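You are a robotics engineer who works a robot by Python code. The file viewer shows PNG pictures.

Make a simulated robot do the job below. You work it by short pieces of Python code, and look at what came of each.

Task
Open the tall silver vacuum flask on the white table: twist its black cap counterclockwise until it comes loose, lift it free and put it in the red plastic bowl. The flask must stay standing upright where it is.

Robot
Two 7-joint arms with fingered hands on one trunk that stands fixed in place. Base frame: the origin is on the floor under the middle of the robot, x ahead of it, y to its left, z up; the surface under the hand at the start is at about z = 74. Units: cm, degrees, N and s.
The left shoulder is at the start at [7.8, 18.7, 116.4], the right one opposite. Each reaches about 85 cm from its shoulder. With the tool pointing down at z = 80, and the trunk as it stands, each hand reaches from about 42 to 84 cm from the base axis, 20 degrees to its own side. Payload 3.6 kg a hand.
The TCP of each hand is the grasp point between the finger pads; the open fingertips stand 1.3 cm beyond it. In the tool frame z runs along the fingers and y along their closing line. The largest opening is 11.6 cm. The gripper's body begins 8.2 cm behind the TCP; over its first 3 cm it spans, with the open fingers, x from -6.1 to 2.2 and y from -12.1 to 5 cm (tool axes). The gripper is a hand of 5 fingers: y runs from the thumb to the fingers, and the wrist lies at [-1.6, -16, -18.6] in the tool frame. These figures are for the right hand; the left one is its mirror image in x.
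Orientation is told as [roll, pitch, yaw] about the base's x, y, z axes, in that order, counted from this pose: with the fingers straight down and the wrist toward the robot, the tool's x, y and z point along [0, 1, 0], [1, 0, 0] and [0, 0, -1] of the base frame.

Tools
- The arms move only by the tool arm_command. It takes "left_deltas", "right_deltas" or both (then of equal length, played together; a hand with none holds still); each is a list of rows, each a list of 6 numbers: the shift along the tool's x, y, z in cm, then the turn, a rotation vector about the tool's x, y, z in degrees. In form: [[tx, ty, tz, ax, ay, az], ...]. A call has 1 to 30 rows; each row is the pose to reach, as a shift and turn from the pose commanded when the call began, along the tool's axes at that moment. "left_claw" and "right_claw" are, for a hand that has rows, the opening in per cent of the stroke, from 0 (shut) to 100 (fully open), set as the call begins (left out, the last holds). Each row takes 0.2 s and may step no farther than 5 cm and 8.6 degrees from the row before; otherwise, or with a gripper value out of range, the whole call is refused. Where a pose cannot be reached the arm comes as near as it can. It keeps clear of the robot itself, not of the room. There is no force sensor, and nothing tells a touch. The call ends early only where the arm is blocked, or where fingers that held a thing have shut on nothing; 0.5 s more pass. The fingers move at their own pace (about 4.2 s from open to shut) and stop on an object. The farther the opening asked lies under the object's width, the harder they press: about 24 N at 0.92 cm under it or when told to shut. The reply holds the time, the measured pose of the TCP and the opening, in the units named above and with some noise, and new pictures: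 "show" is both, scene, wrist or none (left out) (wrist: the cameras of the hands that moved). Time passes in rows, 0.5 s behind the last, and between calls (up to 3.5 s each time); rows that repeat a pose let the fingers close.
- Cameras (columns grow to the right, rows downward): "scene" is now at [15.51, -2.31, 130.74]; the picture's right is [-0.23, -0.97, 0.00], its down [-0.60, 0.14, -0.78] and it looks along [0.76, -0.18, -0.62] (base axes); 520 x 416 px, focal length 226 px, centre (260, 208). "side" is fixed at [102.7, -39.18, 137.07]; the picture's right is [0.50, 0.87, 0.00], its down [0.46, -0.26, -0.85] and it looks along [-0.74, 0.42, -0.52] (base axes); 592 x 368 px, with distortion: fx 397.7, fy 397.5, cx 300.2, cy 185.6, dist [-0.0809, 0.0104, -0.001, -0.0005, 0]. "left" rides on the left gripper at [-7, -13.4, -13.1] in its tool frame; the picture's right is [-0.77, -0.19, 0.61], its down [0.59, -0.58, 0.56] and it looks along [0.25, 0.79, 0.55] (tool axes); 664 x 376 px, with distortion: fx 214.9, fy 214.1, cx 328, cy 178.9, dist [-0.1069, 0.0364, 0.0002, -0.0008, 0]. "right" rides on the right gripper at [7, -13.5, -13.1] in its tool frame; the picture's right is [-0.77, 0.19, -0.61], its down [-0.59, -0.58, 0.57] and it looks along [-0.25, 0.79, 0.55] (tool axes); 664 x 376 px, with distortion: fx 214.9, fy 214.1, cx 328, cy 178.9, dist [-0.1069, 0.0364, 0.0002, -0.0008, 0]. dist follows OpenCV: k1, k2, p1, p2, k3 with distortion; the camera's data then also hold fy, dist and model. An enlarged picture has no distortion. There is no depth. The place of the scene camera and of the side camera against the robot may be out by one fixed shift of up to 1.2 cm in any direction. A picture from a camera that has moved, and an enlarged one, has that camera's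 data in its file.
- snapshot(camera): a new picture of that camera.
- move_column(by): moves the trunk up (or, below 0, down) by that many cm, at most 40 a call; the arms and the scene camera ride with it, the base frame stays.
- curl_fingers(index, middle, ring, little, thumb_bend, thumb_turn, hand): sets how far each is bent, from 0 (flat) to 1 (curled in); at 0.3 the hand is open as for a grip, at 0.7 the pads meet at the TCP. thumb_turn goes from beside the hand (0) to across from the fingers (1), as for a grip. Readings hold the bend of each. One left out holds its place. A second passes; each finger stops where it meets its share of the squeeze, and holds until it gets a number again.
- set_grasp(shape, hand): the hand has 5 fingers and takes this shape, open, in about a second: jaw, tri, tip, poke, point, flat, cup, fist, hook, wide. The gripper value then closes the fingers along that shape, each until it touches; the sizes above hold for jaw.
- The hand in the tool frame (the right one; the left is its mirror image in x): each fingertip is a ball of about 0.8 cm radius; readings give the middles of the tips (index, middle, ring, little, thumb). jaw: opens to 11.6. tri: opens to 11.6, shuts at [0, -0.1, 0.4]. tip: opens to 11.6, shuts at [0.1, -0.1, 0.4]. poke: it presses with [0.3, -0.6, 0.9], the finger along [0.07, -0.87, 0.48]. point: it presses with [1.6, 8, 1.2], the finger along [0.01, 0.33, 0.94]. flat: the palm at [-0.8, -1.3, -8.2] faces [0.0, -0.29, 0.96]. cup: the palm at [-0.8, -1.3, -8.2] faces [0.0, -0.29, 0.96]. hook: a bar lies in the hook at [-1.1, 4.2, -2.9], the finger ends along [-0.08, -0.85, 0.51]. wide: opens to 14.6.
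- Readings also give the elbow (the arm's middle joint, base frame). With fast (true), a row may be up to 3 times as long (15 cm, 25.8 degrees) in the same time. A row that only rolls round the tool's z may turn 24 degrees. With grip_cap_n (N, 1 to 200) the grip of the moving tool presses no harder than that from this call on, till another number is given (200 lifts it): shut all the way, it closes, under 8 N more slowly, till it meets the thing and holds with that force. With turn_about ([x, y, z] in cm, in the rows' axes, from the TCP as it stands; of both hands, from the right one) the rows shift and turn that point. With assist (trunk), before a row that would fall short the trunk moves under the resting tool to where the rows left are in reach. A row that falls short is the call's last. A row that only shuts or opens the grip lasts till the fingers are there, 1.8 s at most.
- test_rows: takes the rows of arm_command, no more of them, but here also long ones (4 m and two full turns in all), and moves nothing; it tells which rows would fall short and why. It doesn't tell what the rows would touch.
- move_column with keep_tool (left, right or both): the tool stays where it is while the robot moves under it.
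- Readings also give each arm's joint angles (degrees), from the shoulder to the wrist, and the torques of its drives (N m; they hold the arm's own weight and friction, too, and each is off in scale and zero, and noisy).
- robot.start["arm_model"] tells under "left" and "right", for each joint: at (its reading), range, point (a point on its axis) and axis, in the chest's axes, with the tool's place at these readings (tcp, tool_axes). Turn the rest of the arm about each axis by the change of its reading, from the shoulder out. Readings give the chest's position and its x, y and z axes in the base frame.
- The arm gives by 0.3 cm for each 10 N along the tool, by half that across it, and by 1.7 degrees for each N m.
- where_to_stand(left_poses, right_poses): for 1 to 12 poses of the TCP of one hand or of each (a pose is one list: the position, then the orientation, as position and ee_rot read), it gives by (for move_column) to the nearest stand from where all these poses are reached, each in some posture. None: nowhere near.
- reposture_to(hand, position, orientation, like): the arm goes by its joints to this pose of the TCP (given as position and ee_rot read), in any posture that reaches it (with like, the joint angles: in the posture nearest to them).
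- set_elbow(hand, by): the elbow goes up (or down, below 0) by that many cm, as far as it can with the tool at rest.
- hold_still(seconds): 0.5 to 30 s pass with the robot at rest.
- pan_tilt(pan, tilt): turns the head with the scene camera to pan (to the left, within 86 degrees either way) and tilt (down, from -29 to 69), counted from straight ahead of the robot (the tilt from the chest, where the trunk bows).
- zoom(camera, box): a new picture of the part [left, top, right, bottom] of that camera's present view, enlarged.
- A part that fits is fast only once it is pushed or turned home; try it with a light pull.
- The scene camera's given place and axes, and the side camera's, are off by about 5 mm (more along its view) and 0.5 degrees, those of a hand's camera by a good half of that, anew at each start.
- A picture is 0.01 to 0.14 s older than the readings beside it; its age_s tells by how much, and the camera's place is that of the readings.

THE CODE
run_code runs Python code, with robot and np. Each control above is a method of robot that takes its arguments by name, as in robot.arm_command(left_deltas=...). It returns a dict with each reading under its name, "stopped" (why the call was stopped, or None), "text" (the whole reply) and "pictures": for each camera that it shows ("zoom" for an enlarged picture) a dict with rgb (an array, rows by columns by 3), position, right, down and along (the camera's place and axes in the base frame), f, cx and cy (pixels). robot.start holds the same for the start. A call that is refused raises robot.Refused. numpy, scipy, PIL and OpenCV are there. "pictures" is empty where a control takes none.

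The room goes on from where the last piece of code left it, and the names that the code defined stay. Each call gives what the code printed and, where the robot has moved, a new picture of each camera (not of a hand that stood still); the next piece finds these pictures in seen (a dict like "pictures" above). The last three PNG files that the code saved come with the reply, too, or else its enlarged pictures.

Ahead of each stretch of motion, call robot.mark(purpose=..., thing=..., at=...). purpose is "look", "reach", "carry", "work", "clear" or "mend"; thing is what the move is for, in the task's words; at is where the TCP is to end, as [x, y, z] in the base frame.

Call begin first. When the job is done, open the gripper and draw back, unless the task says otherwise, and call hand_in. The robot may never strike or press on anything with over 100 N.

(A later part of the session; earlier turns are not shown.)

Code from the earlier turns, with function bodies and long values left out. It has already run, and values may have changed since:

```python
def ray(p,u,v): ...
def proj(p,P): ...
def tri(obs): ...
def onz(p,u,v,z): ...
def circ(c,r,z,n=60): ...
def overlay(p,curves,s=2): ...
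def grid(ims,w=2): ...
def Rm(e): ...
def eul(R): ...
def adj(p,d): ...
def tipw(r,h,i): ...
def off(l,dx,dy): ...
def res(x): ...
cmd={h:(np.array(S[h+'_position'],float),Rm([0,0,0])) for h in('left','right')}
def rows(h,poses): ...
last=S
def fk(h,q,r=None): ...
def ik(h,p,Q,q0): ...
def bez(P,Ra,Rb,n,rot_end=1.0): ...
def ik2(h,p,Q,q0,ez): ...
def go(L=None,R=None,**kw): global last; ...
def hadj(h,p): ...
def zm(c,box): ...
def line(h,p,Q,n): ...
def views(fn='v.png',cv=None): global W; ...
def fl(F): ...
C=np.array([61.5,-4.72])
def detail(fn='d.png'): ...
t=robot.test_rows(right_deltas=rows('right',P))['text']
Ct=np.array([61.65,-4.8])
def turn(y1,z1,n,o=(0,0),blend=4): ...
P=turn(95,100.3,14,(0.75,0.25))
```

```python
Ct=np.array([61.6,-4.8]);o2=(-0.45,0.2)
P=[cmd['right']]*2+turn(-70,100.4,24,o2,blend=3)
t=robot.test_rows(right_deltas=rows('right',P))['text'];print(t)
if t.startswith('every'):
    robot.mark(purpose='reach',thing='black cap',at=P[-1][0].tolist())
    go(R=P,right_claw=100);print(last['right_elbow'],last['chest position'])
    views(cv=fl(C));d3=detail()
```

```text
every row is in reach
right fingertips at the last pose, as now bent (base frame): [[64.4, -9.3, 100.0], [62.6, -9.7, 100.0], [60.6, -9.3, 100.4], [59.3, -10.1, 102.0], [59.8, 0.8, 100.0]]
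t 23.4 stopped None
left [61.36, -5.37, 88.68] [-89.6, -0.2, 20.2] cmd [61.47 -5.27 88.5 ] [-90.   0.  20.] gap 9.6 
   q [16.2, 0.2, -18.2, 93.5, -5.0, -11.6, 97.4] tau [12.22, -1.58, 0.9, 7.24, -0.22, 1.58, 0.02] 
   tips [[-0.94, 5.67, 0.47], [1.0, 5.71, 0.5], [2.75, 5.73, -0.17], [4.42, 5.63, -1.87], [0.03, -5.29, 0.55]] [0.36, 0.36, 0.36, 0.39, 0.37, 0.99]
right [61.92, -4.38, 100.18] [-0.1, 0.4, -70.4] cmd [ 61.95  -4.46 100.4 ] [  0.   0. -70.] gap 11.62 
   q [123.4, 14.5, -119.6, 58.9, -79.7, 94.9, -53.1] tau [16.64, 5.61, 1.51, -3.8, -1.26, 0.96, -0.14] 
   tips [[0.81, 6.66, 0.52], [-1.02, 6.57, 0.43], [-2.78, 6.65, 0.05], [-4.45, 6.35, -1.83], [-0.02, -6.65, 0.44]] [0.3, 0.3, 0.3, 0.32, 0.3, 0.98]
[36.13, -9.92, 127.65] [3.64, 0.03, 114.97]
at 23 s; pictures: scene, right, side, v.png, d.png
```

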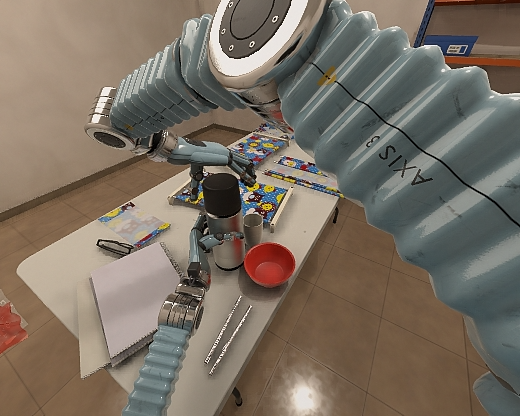

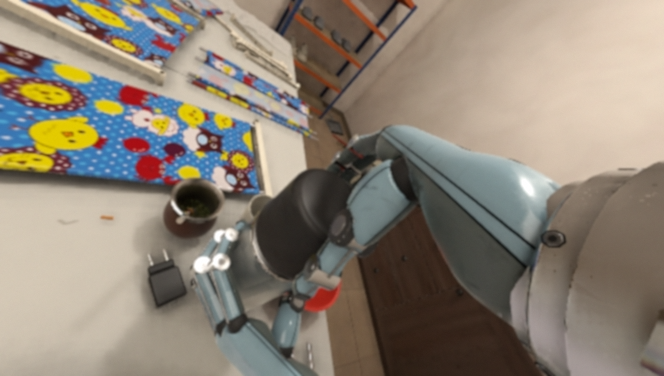

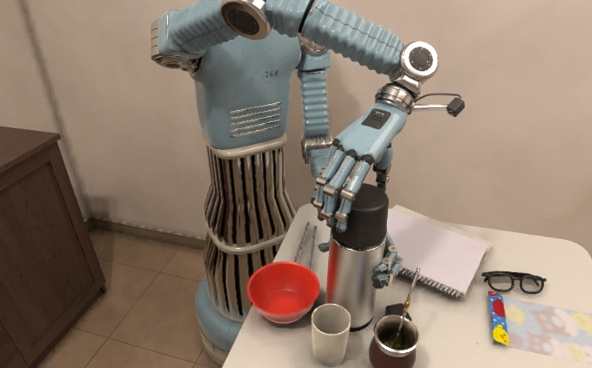

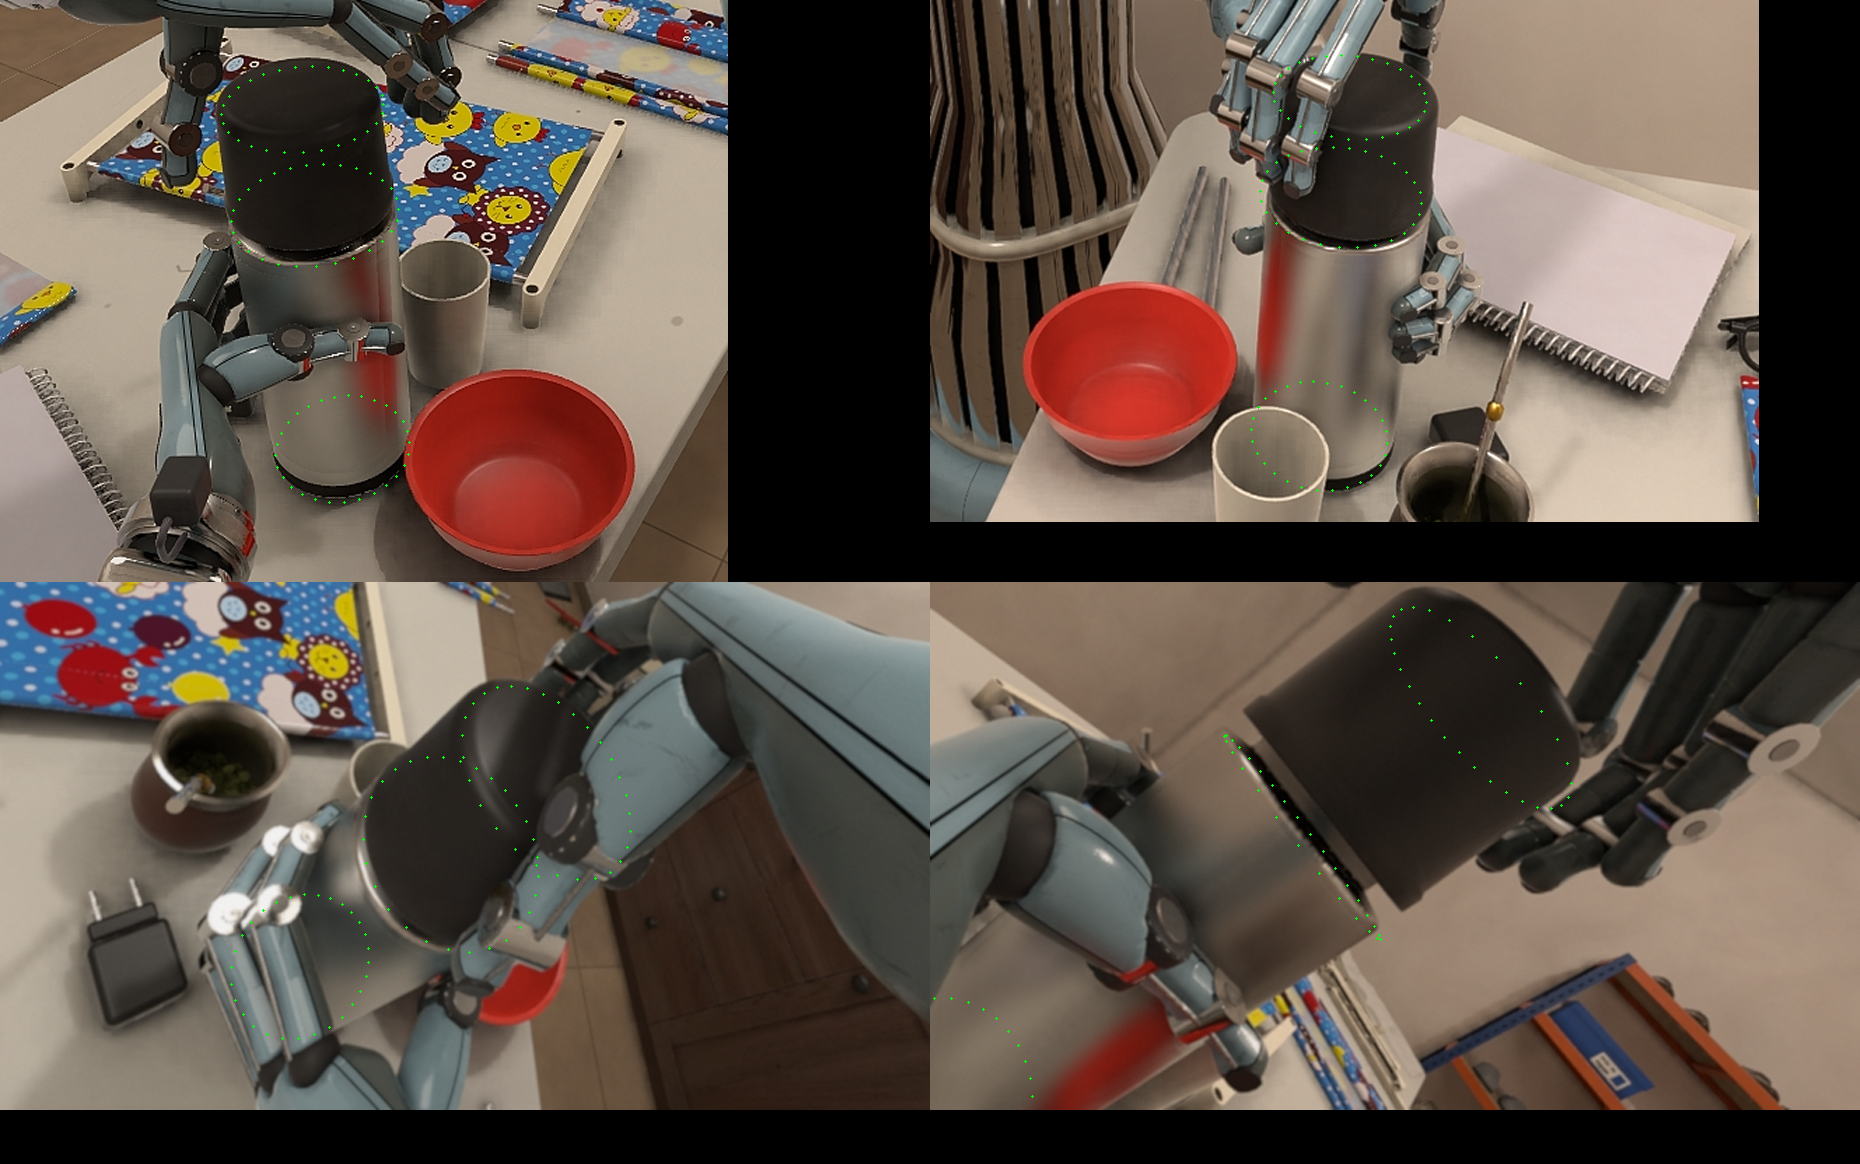

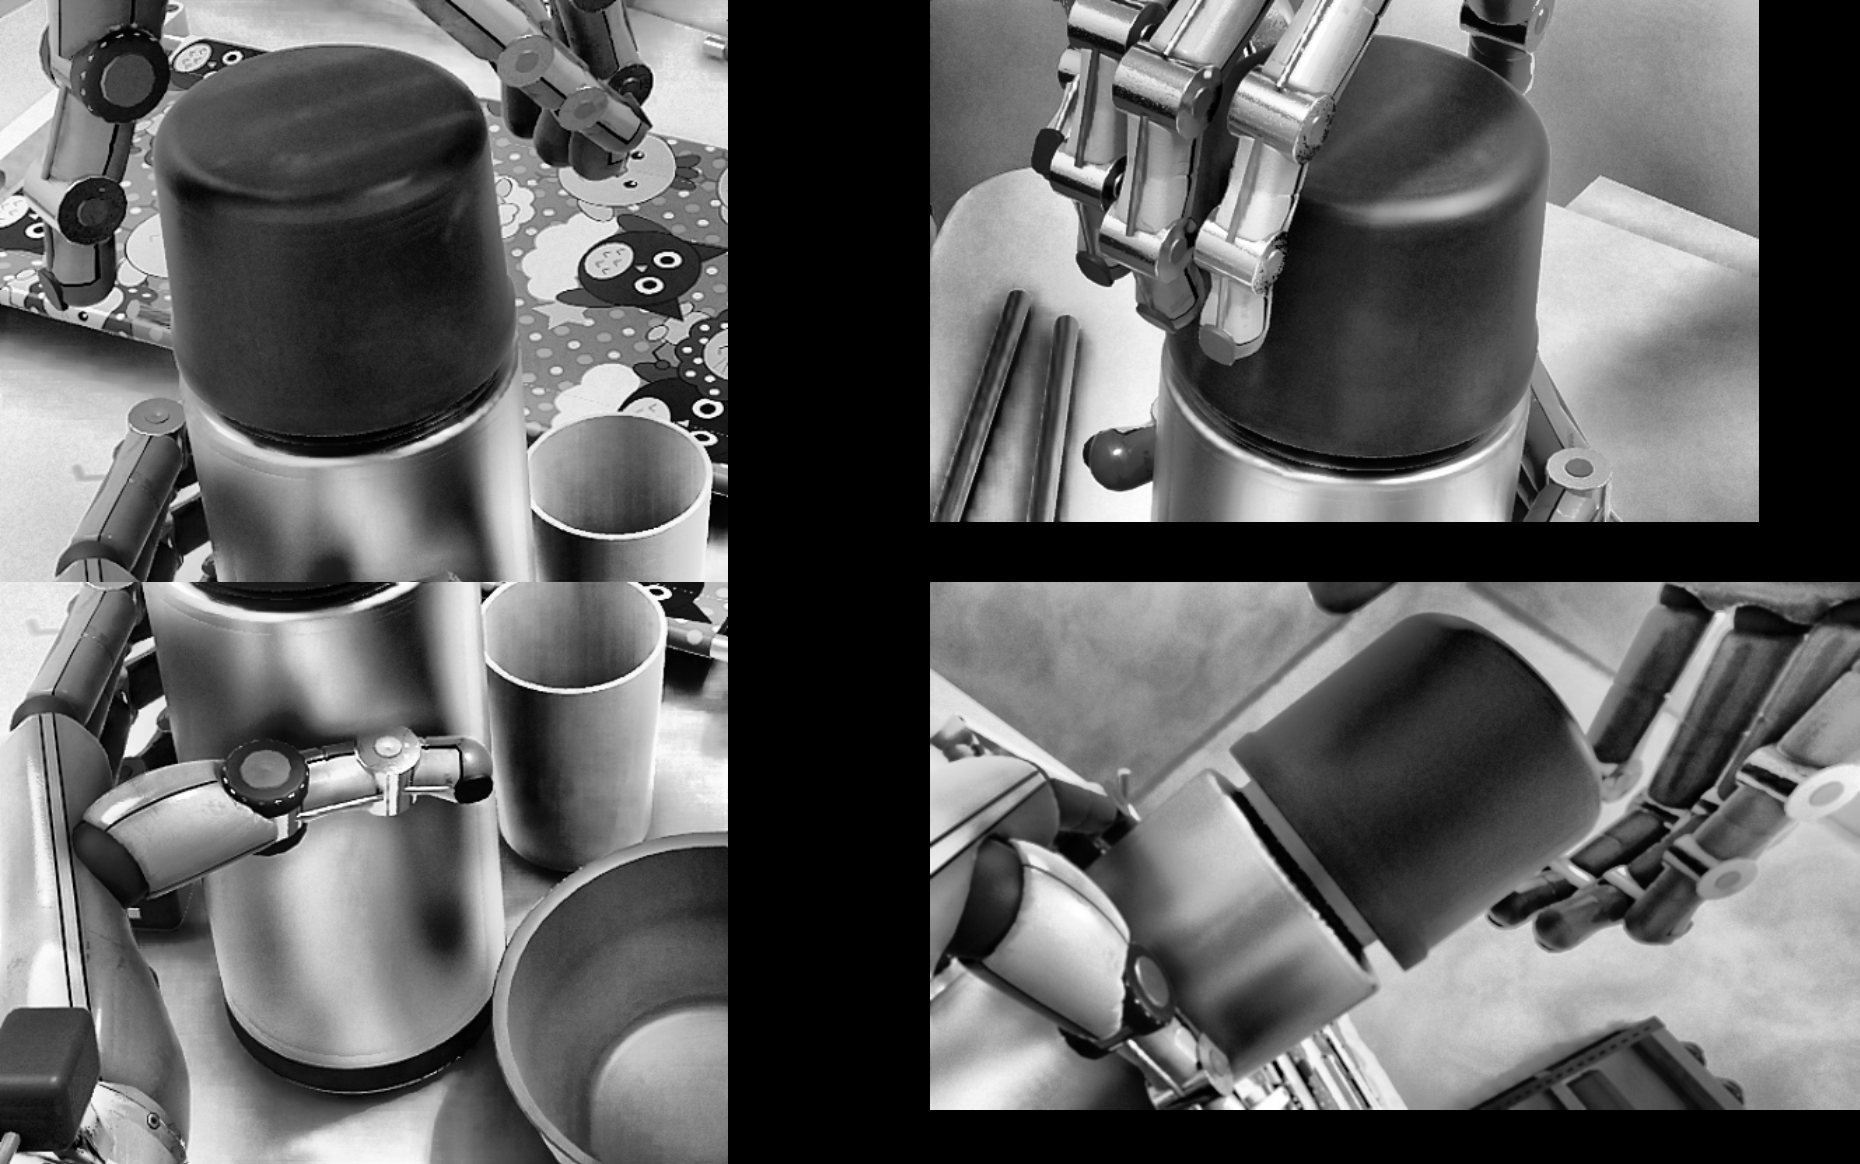

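```python
Ct=np.array([61.65,-4.62]);o2=(-0.4,0.2)
Q=cmd['right'][1];p=np.r_[Ct,100.4]-Q@np.r_[o2,0]
go(R=line('right',p,Q,3),right_claw=54)
views(cv=fl(Ct))
```

```text
t 25.2 stopped None
left [61.39, -5.38, 88.66] [-89.6, -0.3, 20.2] cmd [61.47 -5.27 88.5 ] [-90.   0.  20.] gap 9.61 
   q [16.2, 0.2, -18.2, 93.3, -5.0, -11.4, 97.4] tau [11.78, -1.73, 0.93, 7.71, -0.17, 1.94, 0.07] 
   tips [[-0.94, 5.67, 0.47], [1.0, 5.71, 0.5], [2.75, 5.73, -0.17], [4.42, 5.63, -1.87], [0.03, -5.29, 0.55]] [0.36, 0.36, 0.36, 0.39, 0.37, 0.99]
right [61.82, -4.2, 100.63] [0.1, 0.0, -70.1] cmd [ 61.96  -4.3  100.4 ] [  0.   0. -70.] gap 9.34 
   q [123.6, 14.3, -119.6, 59.0, -79.8, 95.0, -52.9] tau [15.67, 6.38, 1.33, -3.31, -1.22, 0.49, -0.15] 
   tips [[0.91, 5.27, 0.52], [-0.94, 5.27, 0.57], [-2.78, 4.47, 0.06], [-4.47, 4.66, -1.68], [-0.13, -5.57, 0.48]] [0.39, 0.4, 0.45, 0.45, 0.37, 0.99]
at 25 s; pictures: scene, right, side, v.png
```

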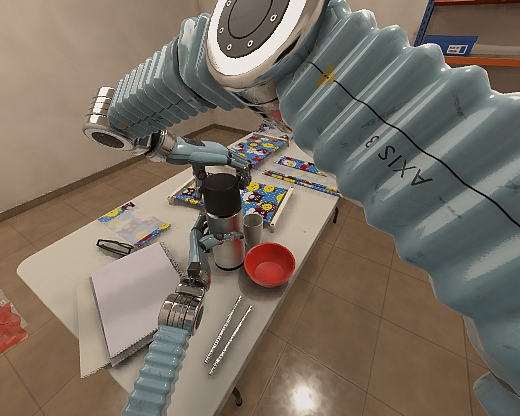

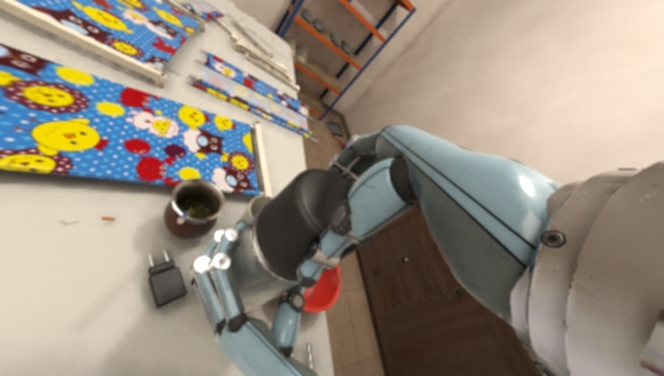

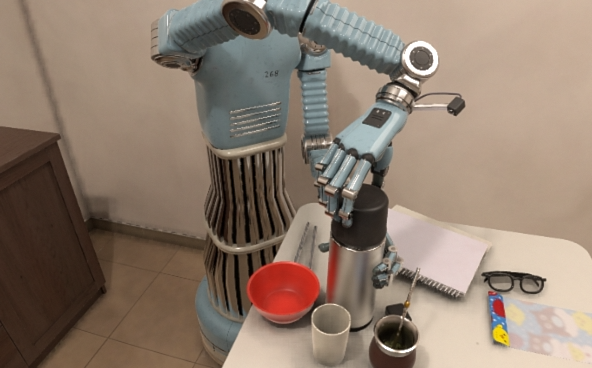

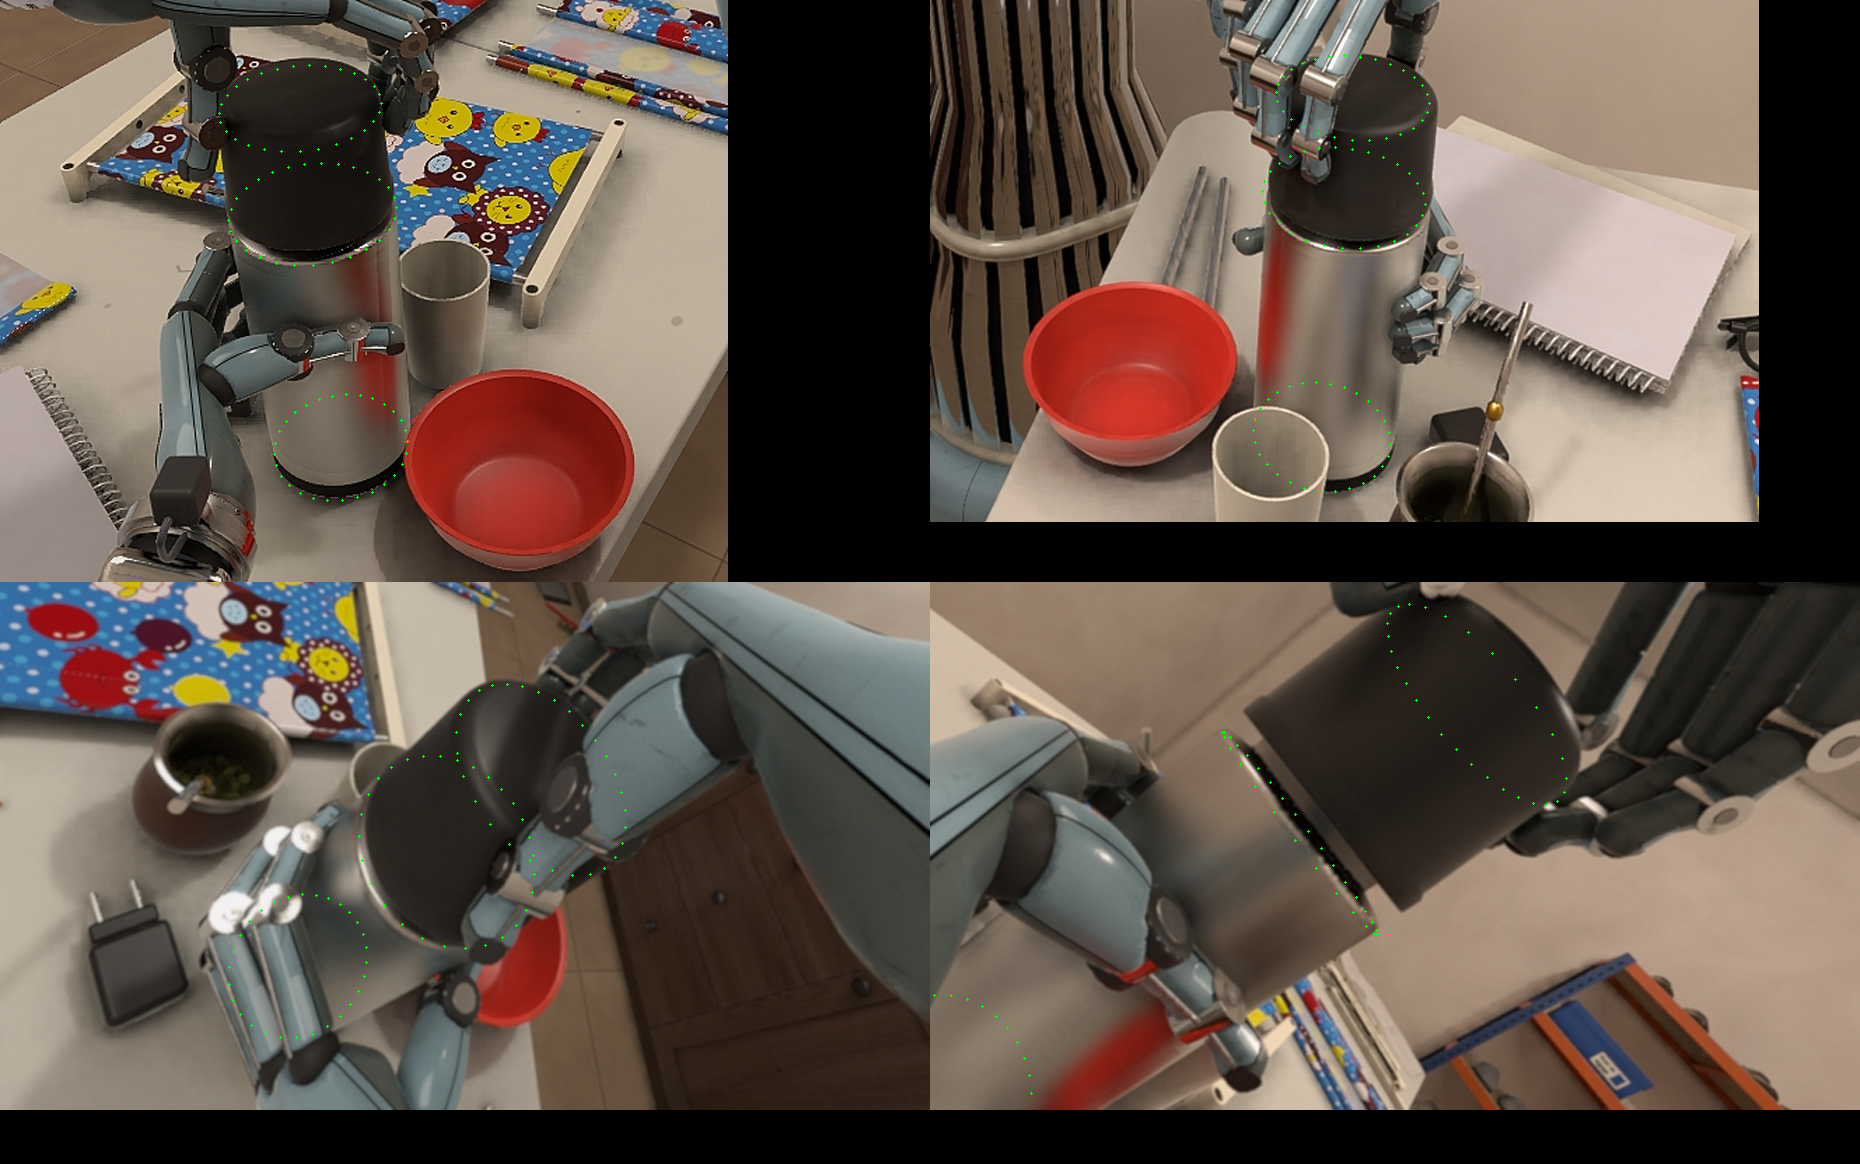

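```python
o2=(-0.2,0.3)
P=turn(42,100.8,18,o2)
t=robot.test_rows(right_deltas=rows('right',P))['text'];print(t)
if t.startswith('every'):
    robot.mark(purpose='work',thing='black cap',at=P[-1][0].tolist())
    go(R=P);print(last['right_elbow'],last['chest position'])
    views(cv=fl(Ct));d4=detail()
```

```text
every row is in reach
right fingertips at the last pose, as now bent (base frame): [[64.5, -0.4, 100.3], [65.7, -1.9, 100.3], [66.4, -3.7, 100.8], [67.6, -4.8, 102.5], [57.1, -8.5, 100.3]]
t 29.2 stopped None
left [61.27, -5.37, 88.63] [-89.9, -0.9, 20.3] cmd [61.47 -5.27 88.5 ] [-90.   0.  20.] gap 9.56 
   q [15.7, 0.0, -18.1, 93.2, -5.3, -10.3, 97.1] tau [13.57, -2.46, 1.61, 7.41, -0.19, 1.0, 0.14] 
   tips [[-0.87, 5.56, 0.35], [0.95, 5.72, 0.27], [2.68, 5.78, -0.09], [4.37, 5.47, -1.82], [0.13, -5.38, 0.51]] [0.37, 0.36, 0.36, 0.4, 0.37, 0.99]
right [61.29, -4.76, 100.67] [-0.1, -0.1, 41.8] cmd [ 61.29  -4.67 100.8 ] [ 0.  0. 42.] gap 9.42 
   q [122.9, 60.9, -122.2, 100.7, -77.1, 13.7, -161.6] tau [15.59, -0.05, 8.52, 0.01, 0.46, -1.76, -0.14] 
   tips [[0.8, 5.36, 0.52], [-1.09, 5.34, 0.39], [-2.78, 4.47, 0.06], [-4.47, 4.66, -1.68], [-0.1, -5.4, 0.61]] [0.38, 0.39, 0.45, 0.45, 0.37, 0.99]
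[30.68, -33.45, 132.17] [3.71, -0.1, 115.06]
at 29 s; pictures: scene, right, side, v.png, d.png
```

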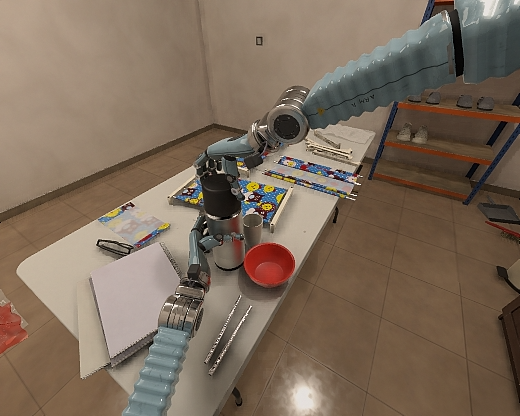

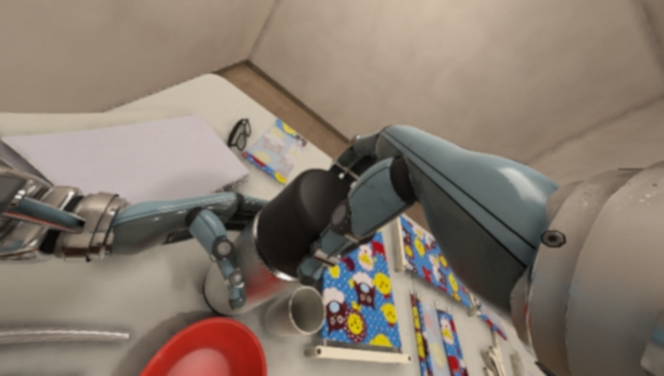

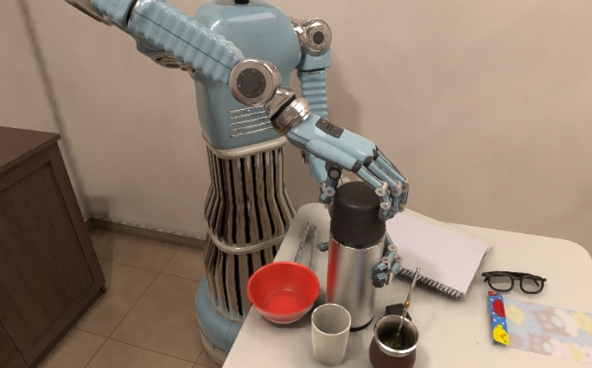

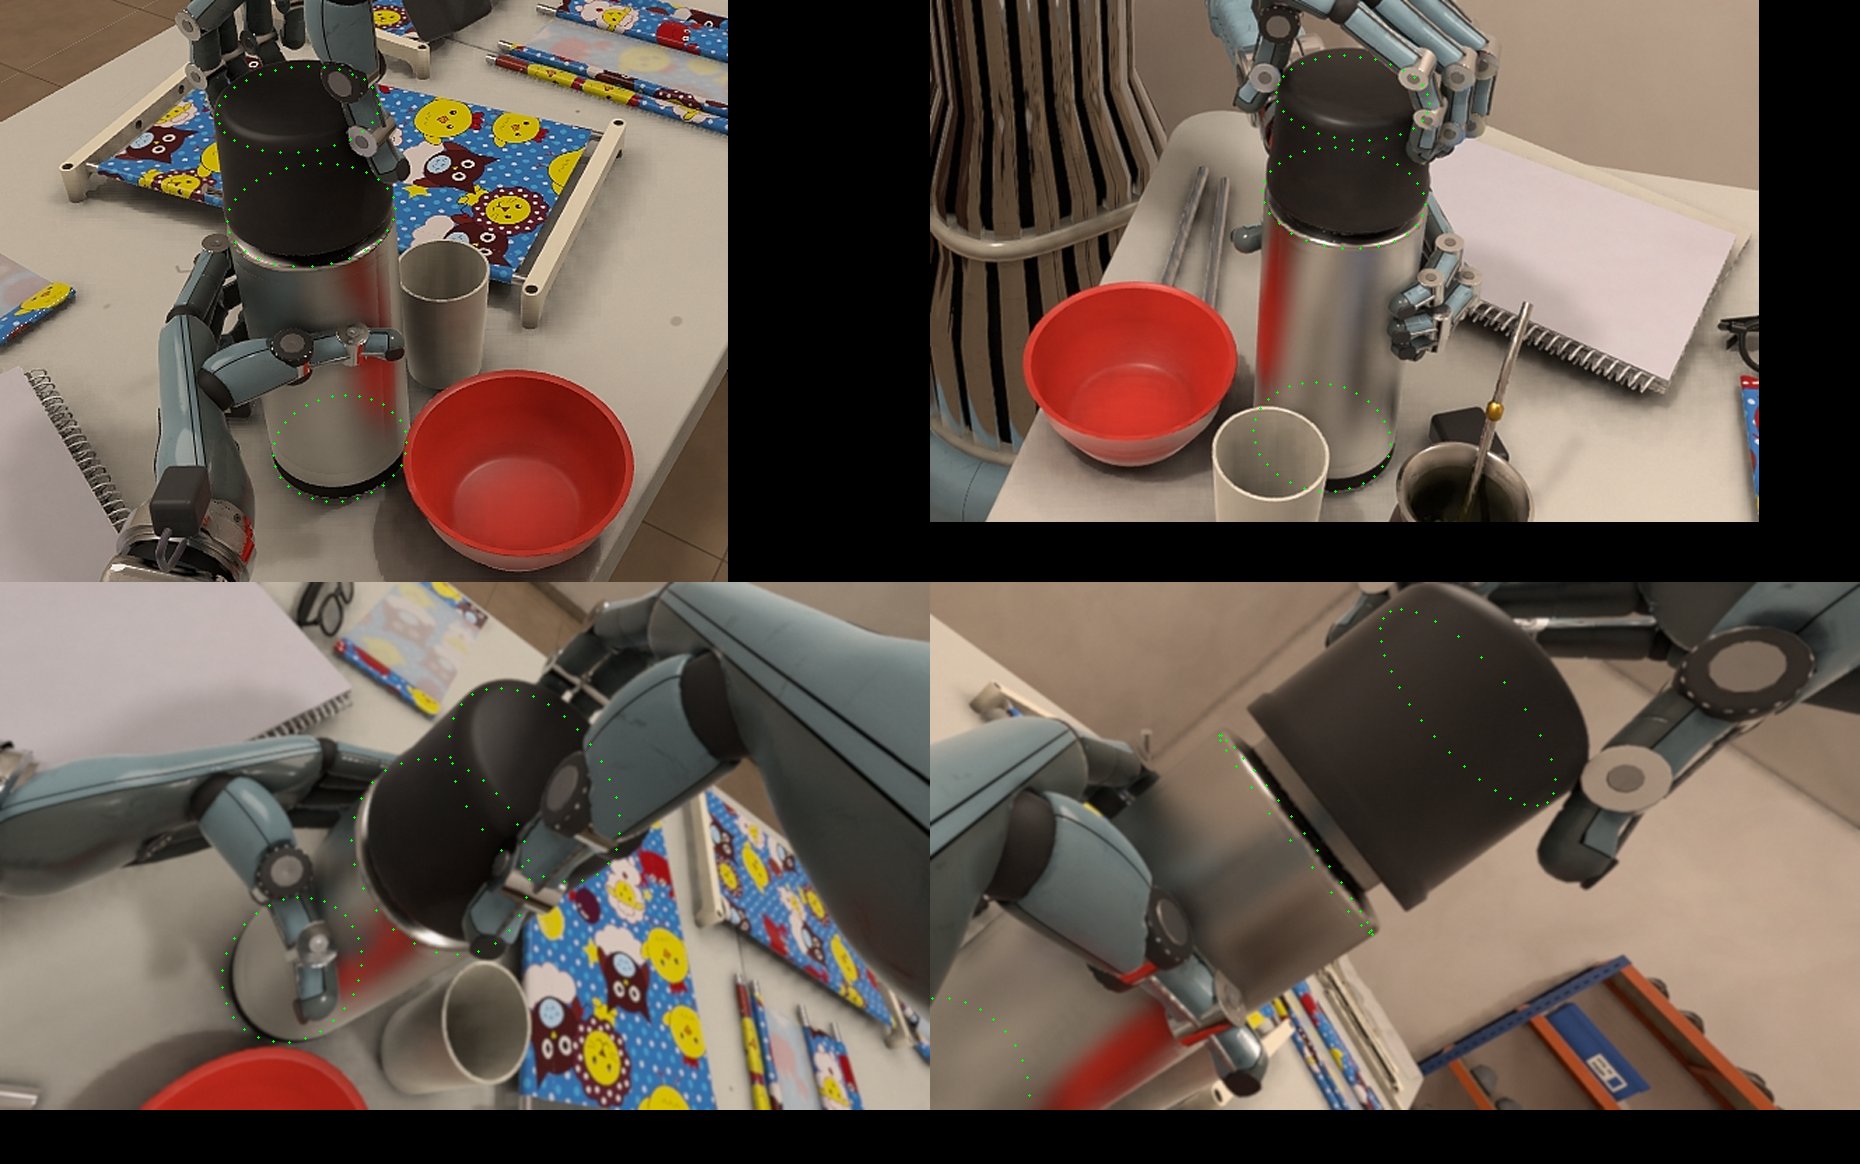

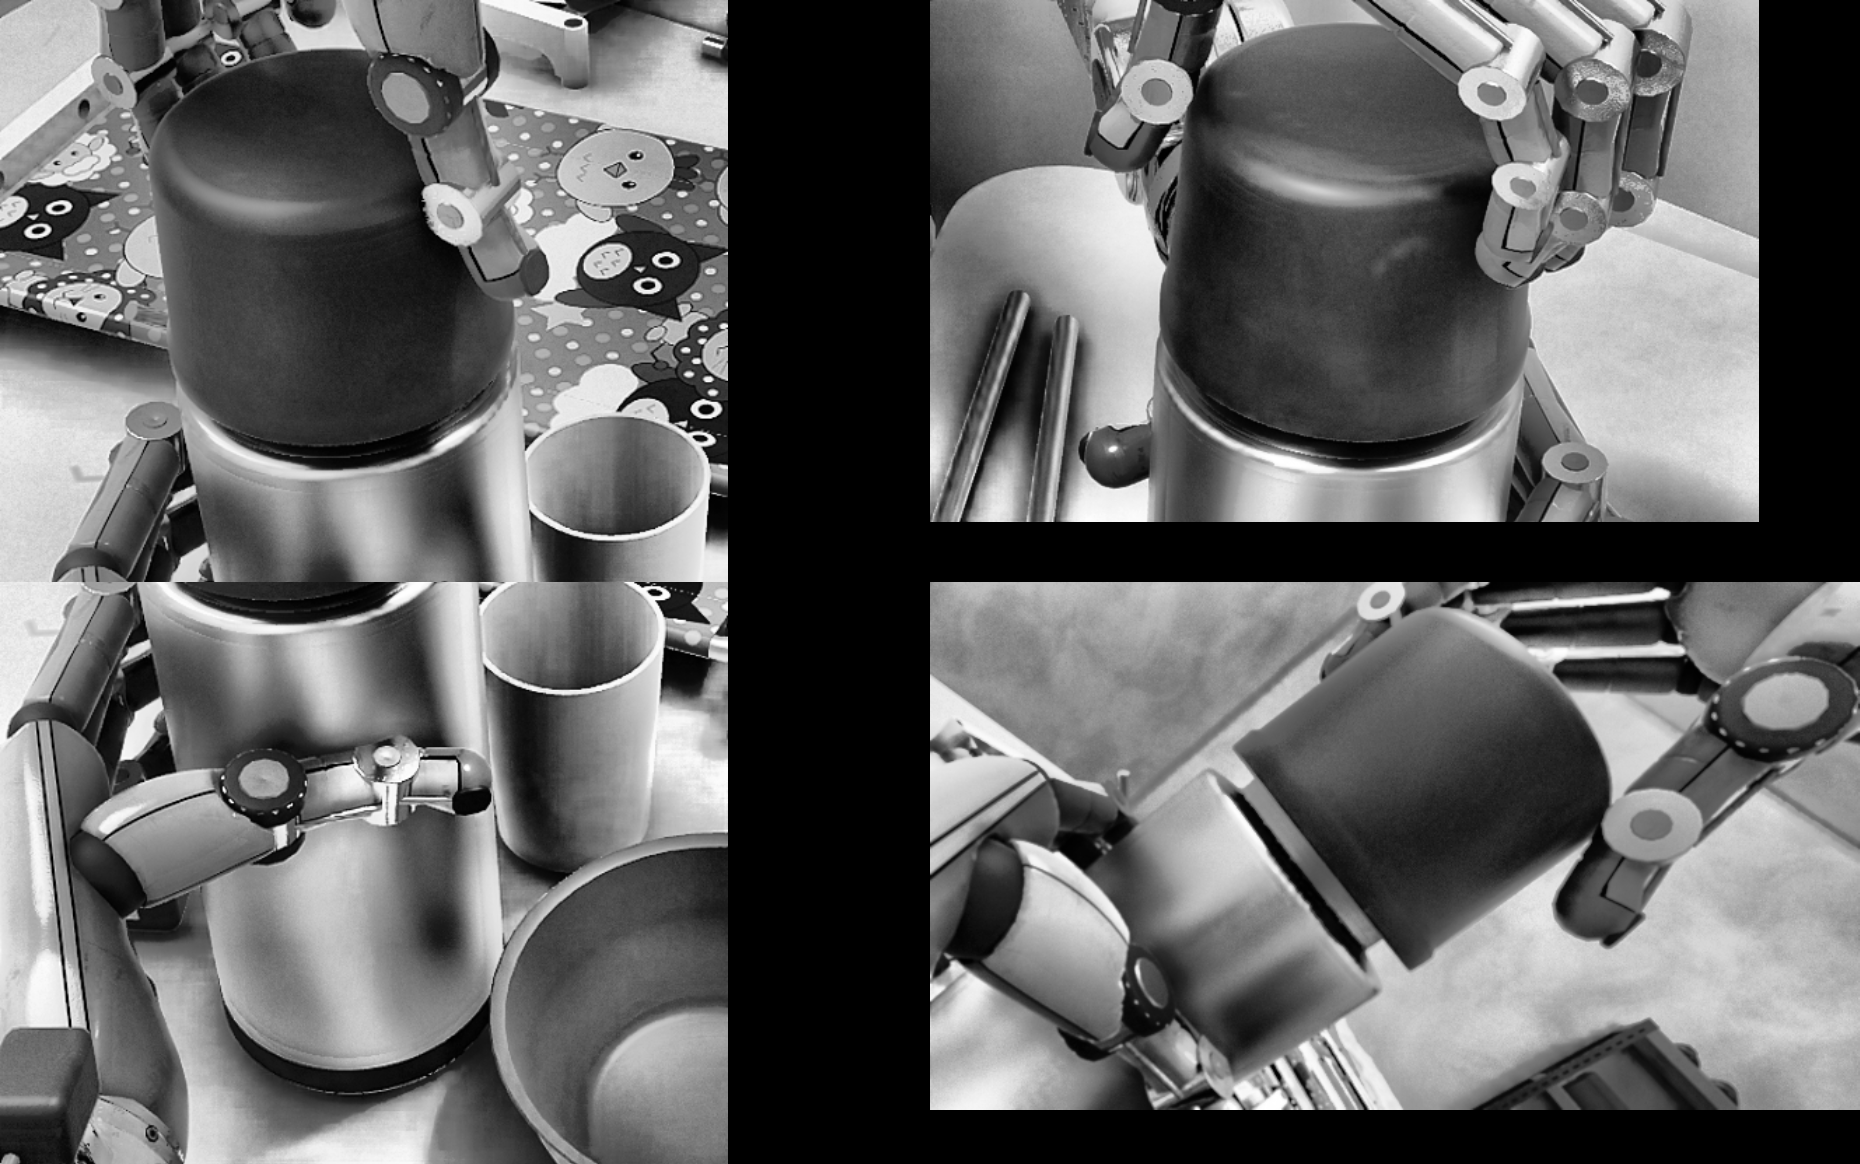

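```python
o2=(-0.1,0.2)
P=turn(95,101.3,12,o2)
t=robot.test_rows(right_deltas=rows('right',P))['text'];print(t)
if t.startswith('every'):
    robot.mark(purpose='work',thing='black cap',at=P[-1][0].tolist())
    go(R=P);print(last['right_elbow'],last['chest position'])
    views(cv=fl(Ct));d5=detail()
```

```text
right hand would fall short: row 3, 4, 5, 6, 7, 8, 9, 10, 11, 12 (row 3: joint 7 at its end (1 is at the shoulder); short by 0.1 cm and 6.0 degrees; another posture of the arm reaches the last pose; with assist the robot looks for a place from which the rows are in reach)
right fingertips at the last pose, as now bent (base frame): [[60.2, 0.5, 100.8], [62.1, 0.6, 100.9], [63.8, -0.1, 101.3], [65.4, 0.3, 103.0], [62.0, -10.2, 100.7]]
at 29 s; pictures: scene, side
```

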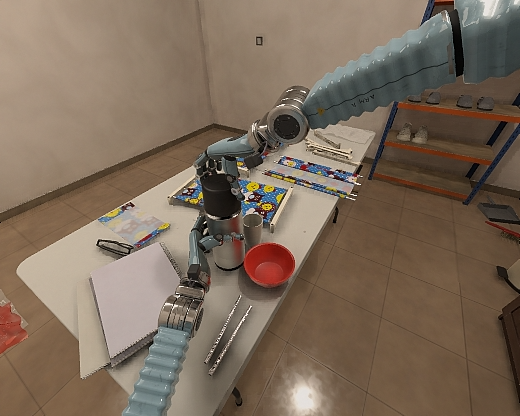

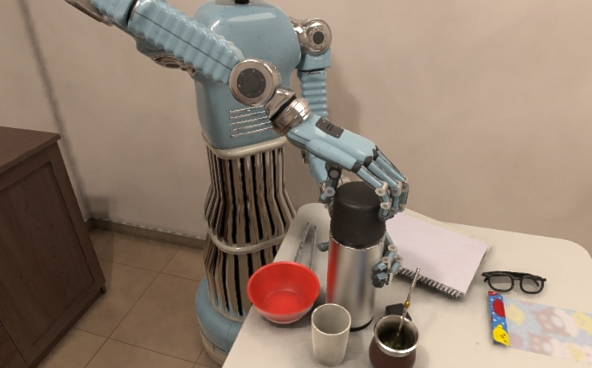

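```python
P=turn(44,101.4,3,o2,blend=3)
t=robot.test_rows(right_deltas=rows('right',P))['text'];print(t)
if t.startswith('every'):
    robot.mark(purpose='work',thing='black cap',at=P[-1][0].tolist())
    go(R=P);print(last['right_elbow'],last['chest position'])
    d5=detail()
```

```text
every row is in reach
right fingertips at the last pose, as now bent (base frame): [[64.6, -0.3, 100.9], [65.9, -1.8, 101.0], [66.5, -3.5, 101.4], [67.7, -4.6, 103.1], [57.5, -8.5, 100.8]]
t 30.2 stopped None
left [61.34, -5.34, 88.71] [-89.9, -0.9, 20.2] cmd [61.47 -5.27 88.5 ] [-90.   0.  20.] gap 9.56 
   q [15.8, 0.0, -18.2, 93.0, -5.3, -10.0, 97.1] tau [13.09, -2.28, 1.22, 6.34, -0.08, 1.02, 0.22] 
   tips [[-0.87, 5.56, 0.35], [0.95, 5.72, 0.27], [2.75, 5.77, -0.17], [4.37, 5.47, -1.82], [-0.04, -5.41, 0.51]] [0.37, 0.36, 0.36, 0.4, 0.38, 0.99]
right [61.5, -4.92, 100.69] [0.0, 0.3, 43.8] cmd [ 61.44  -4.69 101.4 ] [ 0.  0. 44.] gap 9.42 
   q [117.5, 62.9, -114.3, 99.4, -75.4, 18.5, -167.8] tau [19.77, 2.17, 11.76, -2.09, 0.43, -2.79, -0.07] 
   tips [[0.8, 5.36, 0.52], [-1.06, 5.31, 0.46], [-2.78, 4.47, 0.06], [-4.47, 4.66, -1.68], [0.01, -5.41, 0.61]] [0.38, 0.39, 0.45, 0.45, 0.37, 0.99]
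[30.92, -35.09, 130.03] [3.82, 0.0, 115.09]
at 30 s; pictures: scene, side, d.png
```

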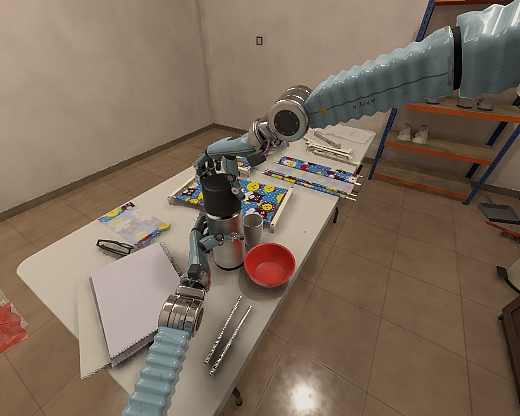

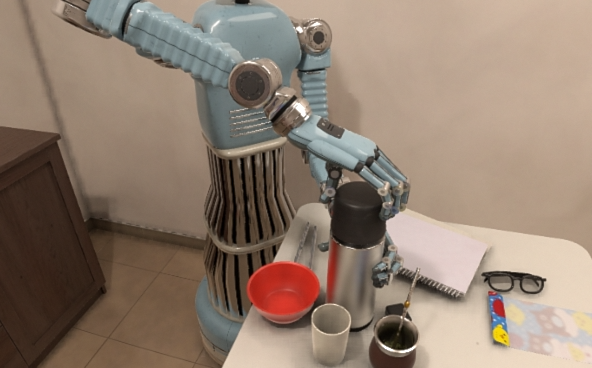

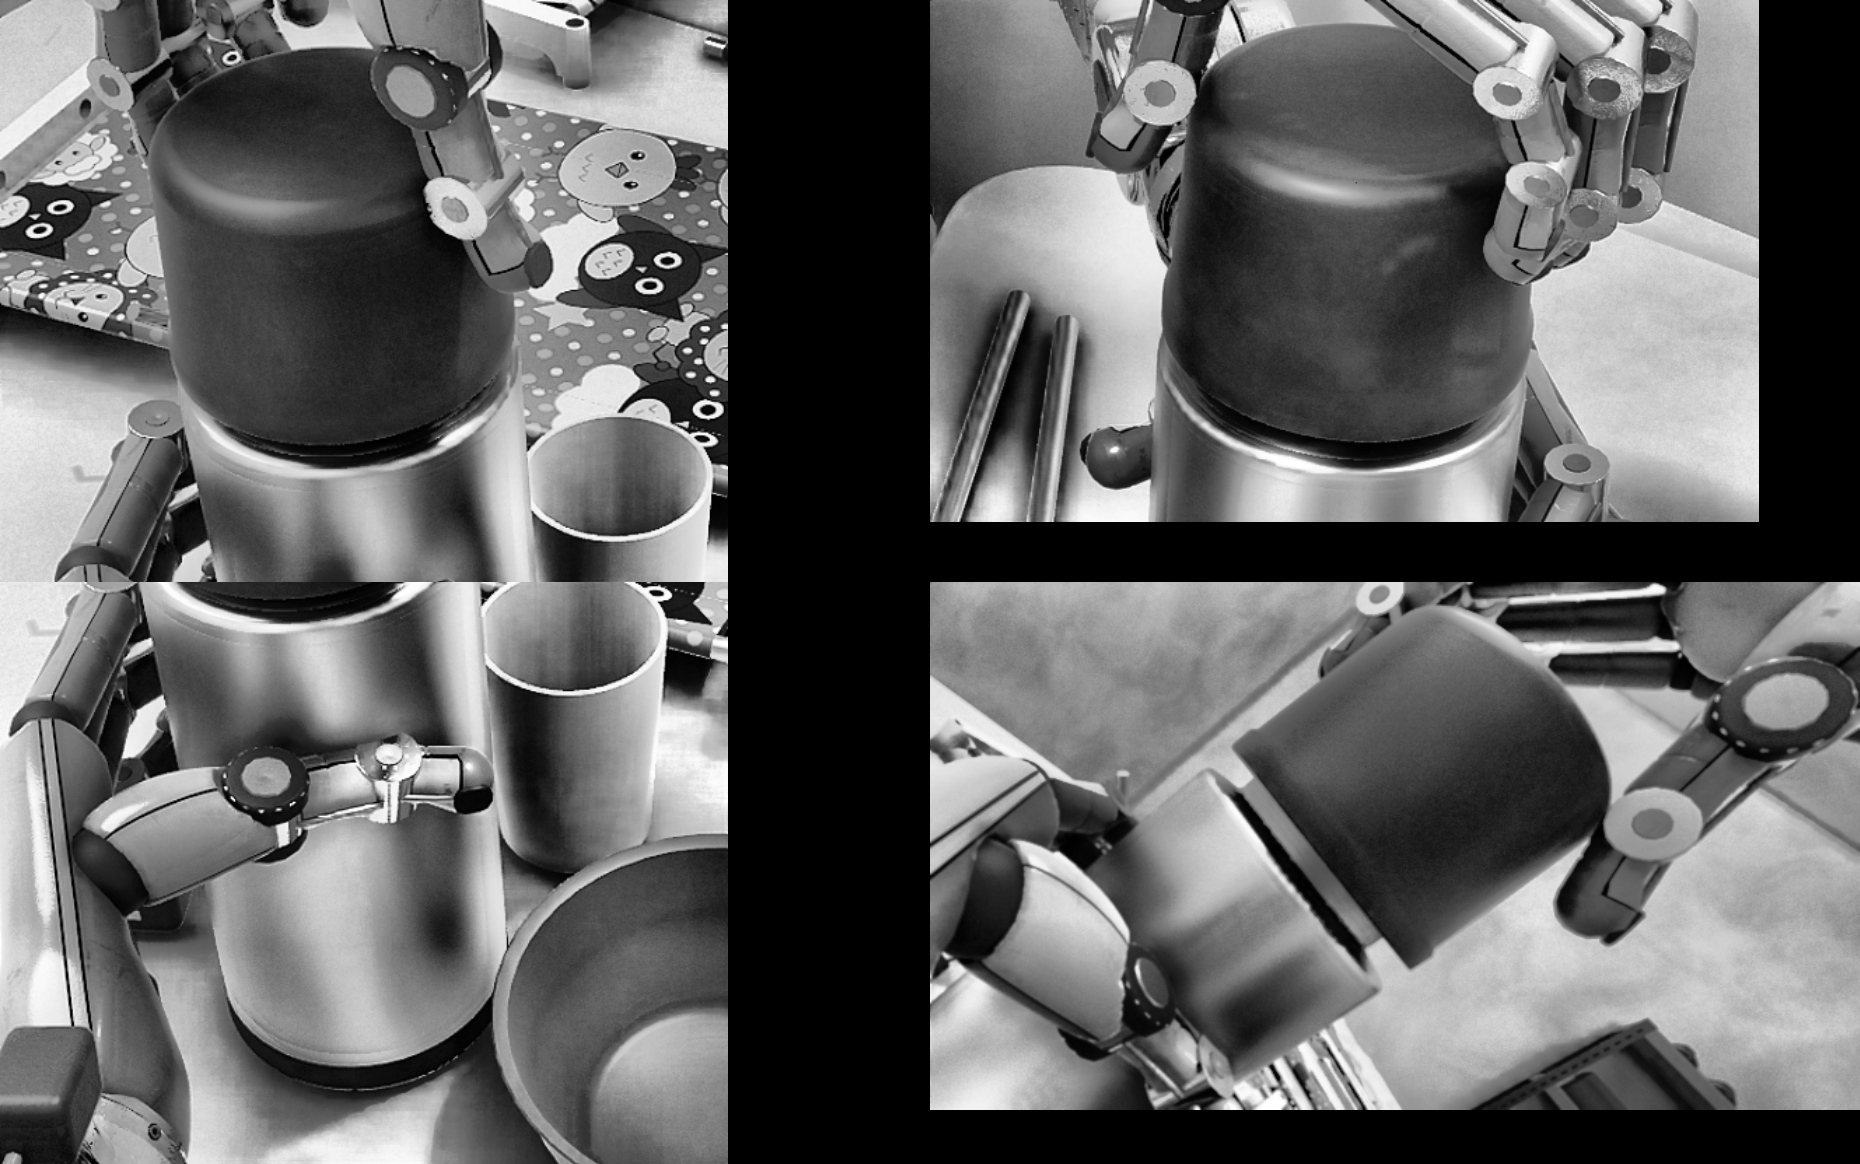

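```python
o2=(-0.35,0.25)
save=cmd['right'];p=save[0].copy();p[2]=100.65
cmd['right']=(p,save[1]);P=[cmd['right']]*2+turn(-70,100.55,17,o2,blend=3);cmd['right']=save
t=robot.test_rows(right_deltas=rows('right',P))['text'];print(t)
if t.startswith('every'):
    robot.mark(purpose='reach',thing='black cap',at=P[-1][0].tolist())
    go(R=P,right_claw=100);print(last['right_elbow'],last['chest position'])
    views(cv=fl(Ct))
```

```text
every row is in reach
right fingertips at the last pose, as now bent (base frame): [[64.3, -9.0, 100.1], [62.5, -9.6, 100.1], [60.7, -9.4, 100.6], [59.2, -10.2, 102.3], [59.9, 0.8, 100.0]]
t 34.4 stopped None
left [61.45, -5.43, 88.62] [-90.0, -0.8, 19.9] cmd [61.47 -5.27 88.5 ] [-90.   0.  20.] gap 9.59 
   q [16.4, 0.6, -18.5, 92.6, -4.7, -10.1, 97.4] tau [11.63, -1.64, 1.19, 8.76, 0.02, 1.89, 0.21] 
   tips [[-0.83, 5.66, 0.42], [0.95, 5.72, 0.27], [2.75, 5.77, -0.17], [4.46, 5.56, -1.71], [0.02, -5.34, 0.48]] [0.36, 0.36, 0.36, 0.39, 0.38, 0.98]
right [61.81, -4.23, 100.5] [-0.3, 0.3, -70.3] cmd [ 61.89  -4.27 100.55] [  0.   0. -70.] gap 10.72 
   q [118.8, 16.4, -109.7, 58.6, -89.1, 100.9, -52.7] tau [17.27, 5.99, 2.54, -2.97, -1.31, 0.86, -0.1] 
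   tips [[0.88, 6.57, 0.44], [-1.01, 6.56, 0.47], [-2.67, 6.73, -0.03], [-4.38, 6.59, -1.99], [-0.02, -6.67, 0.43]] [0.3, 0.3, 0.3, 0.3, 0.36, 0.97]
[36.96, -10.79, 126.68] [3.69, 0.07, 115.13]
at 34 s; pictures: scene, right, side, v.png
```

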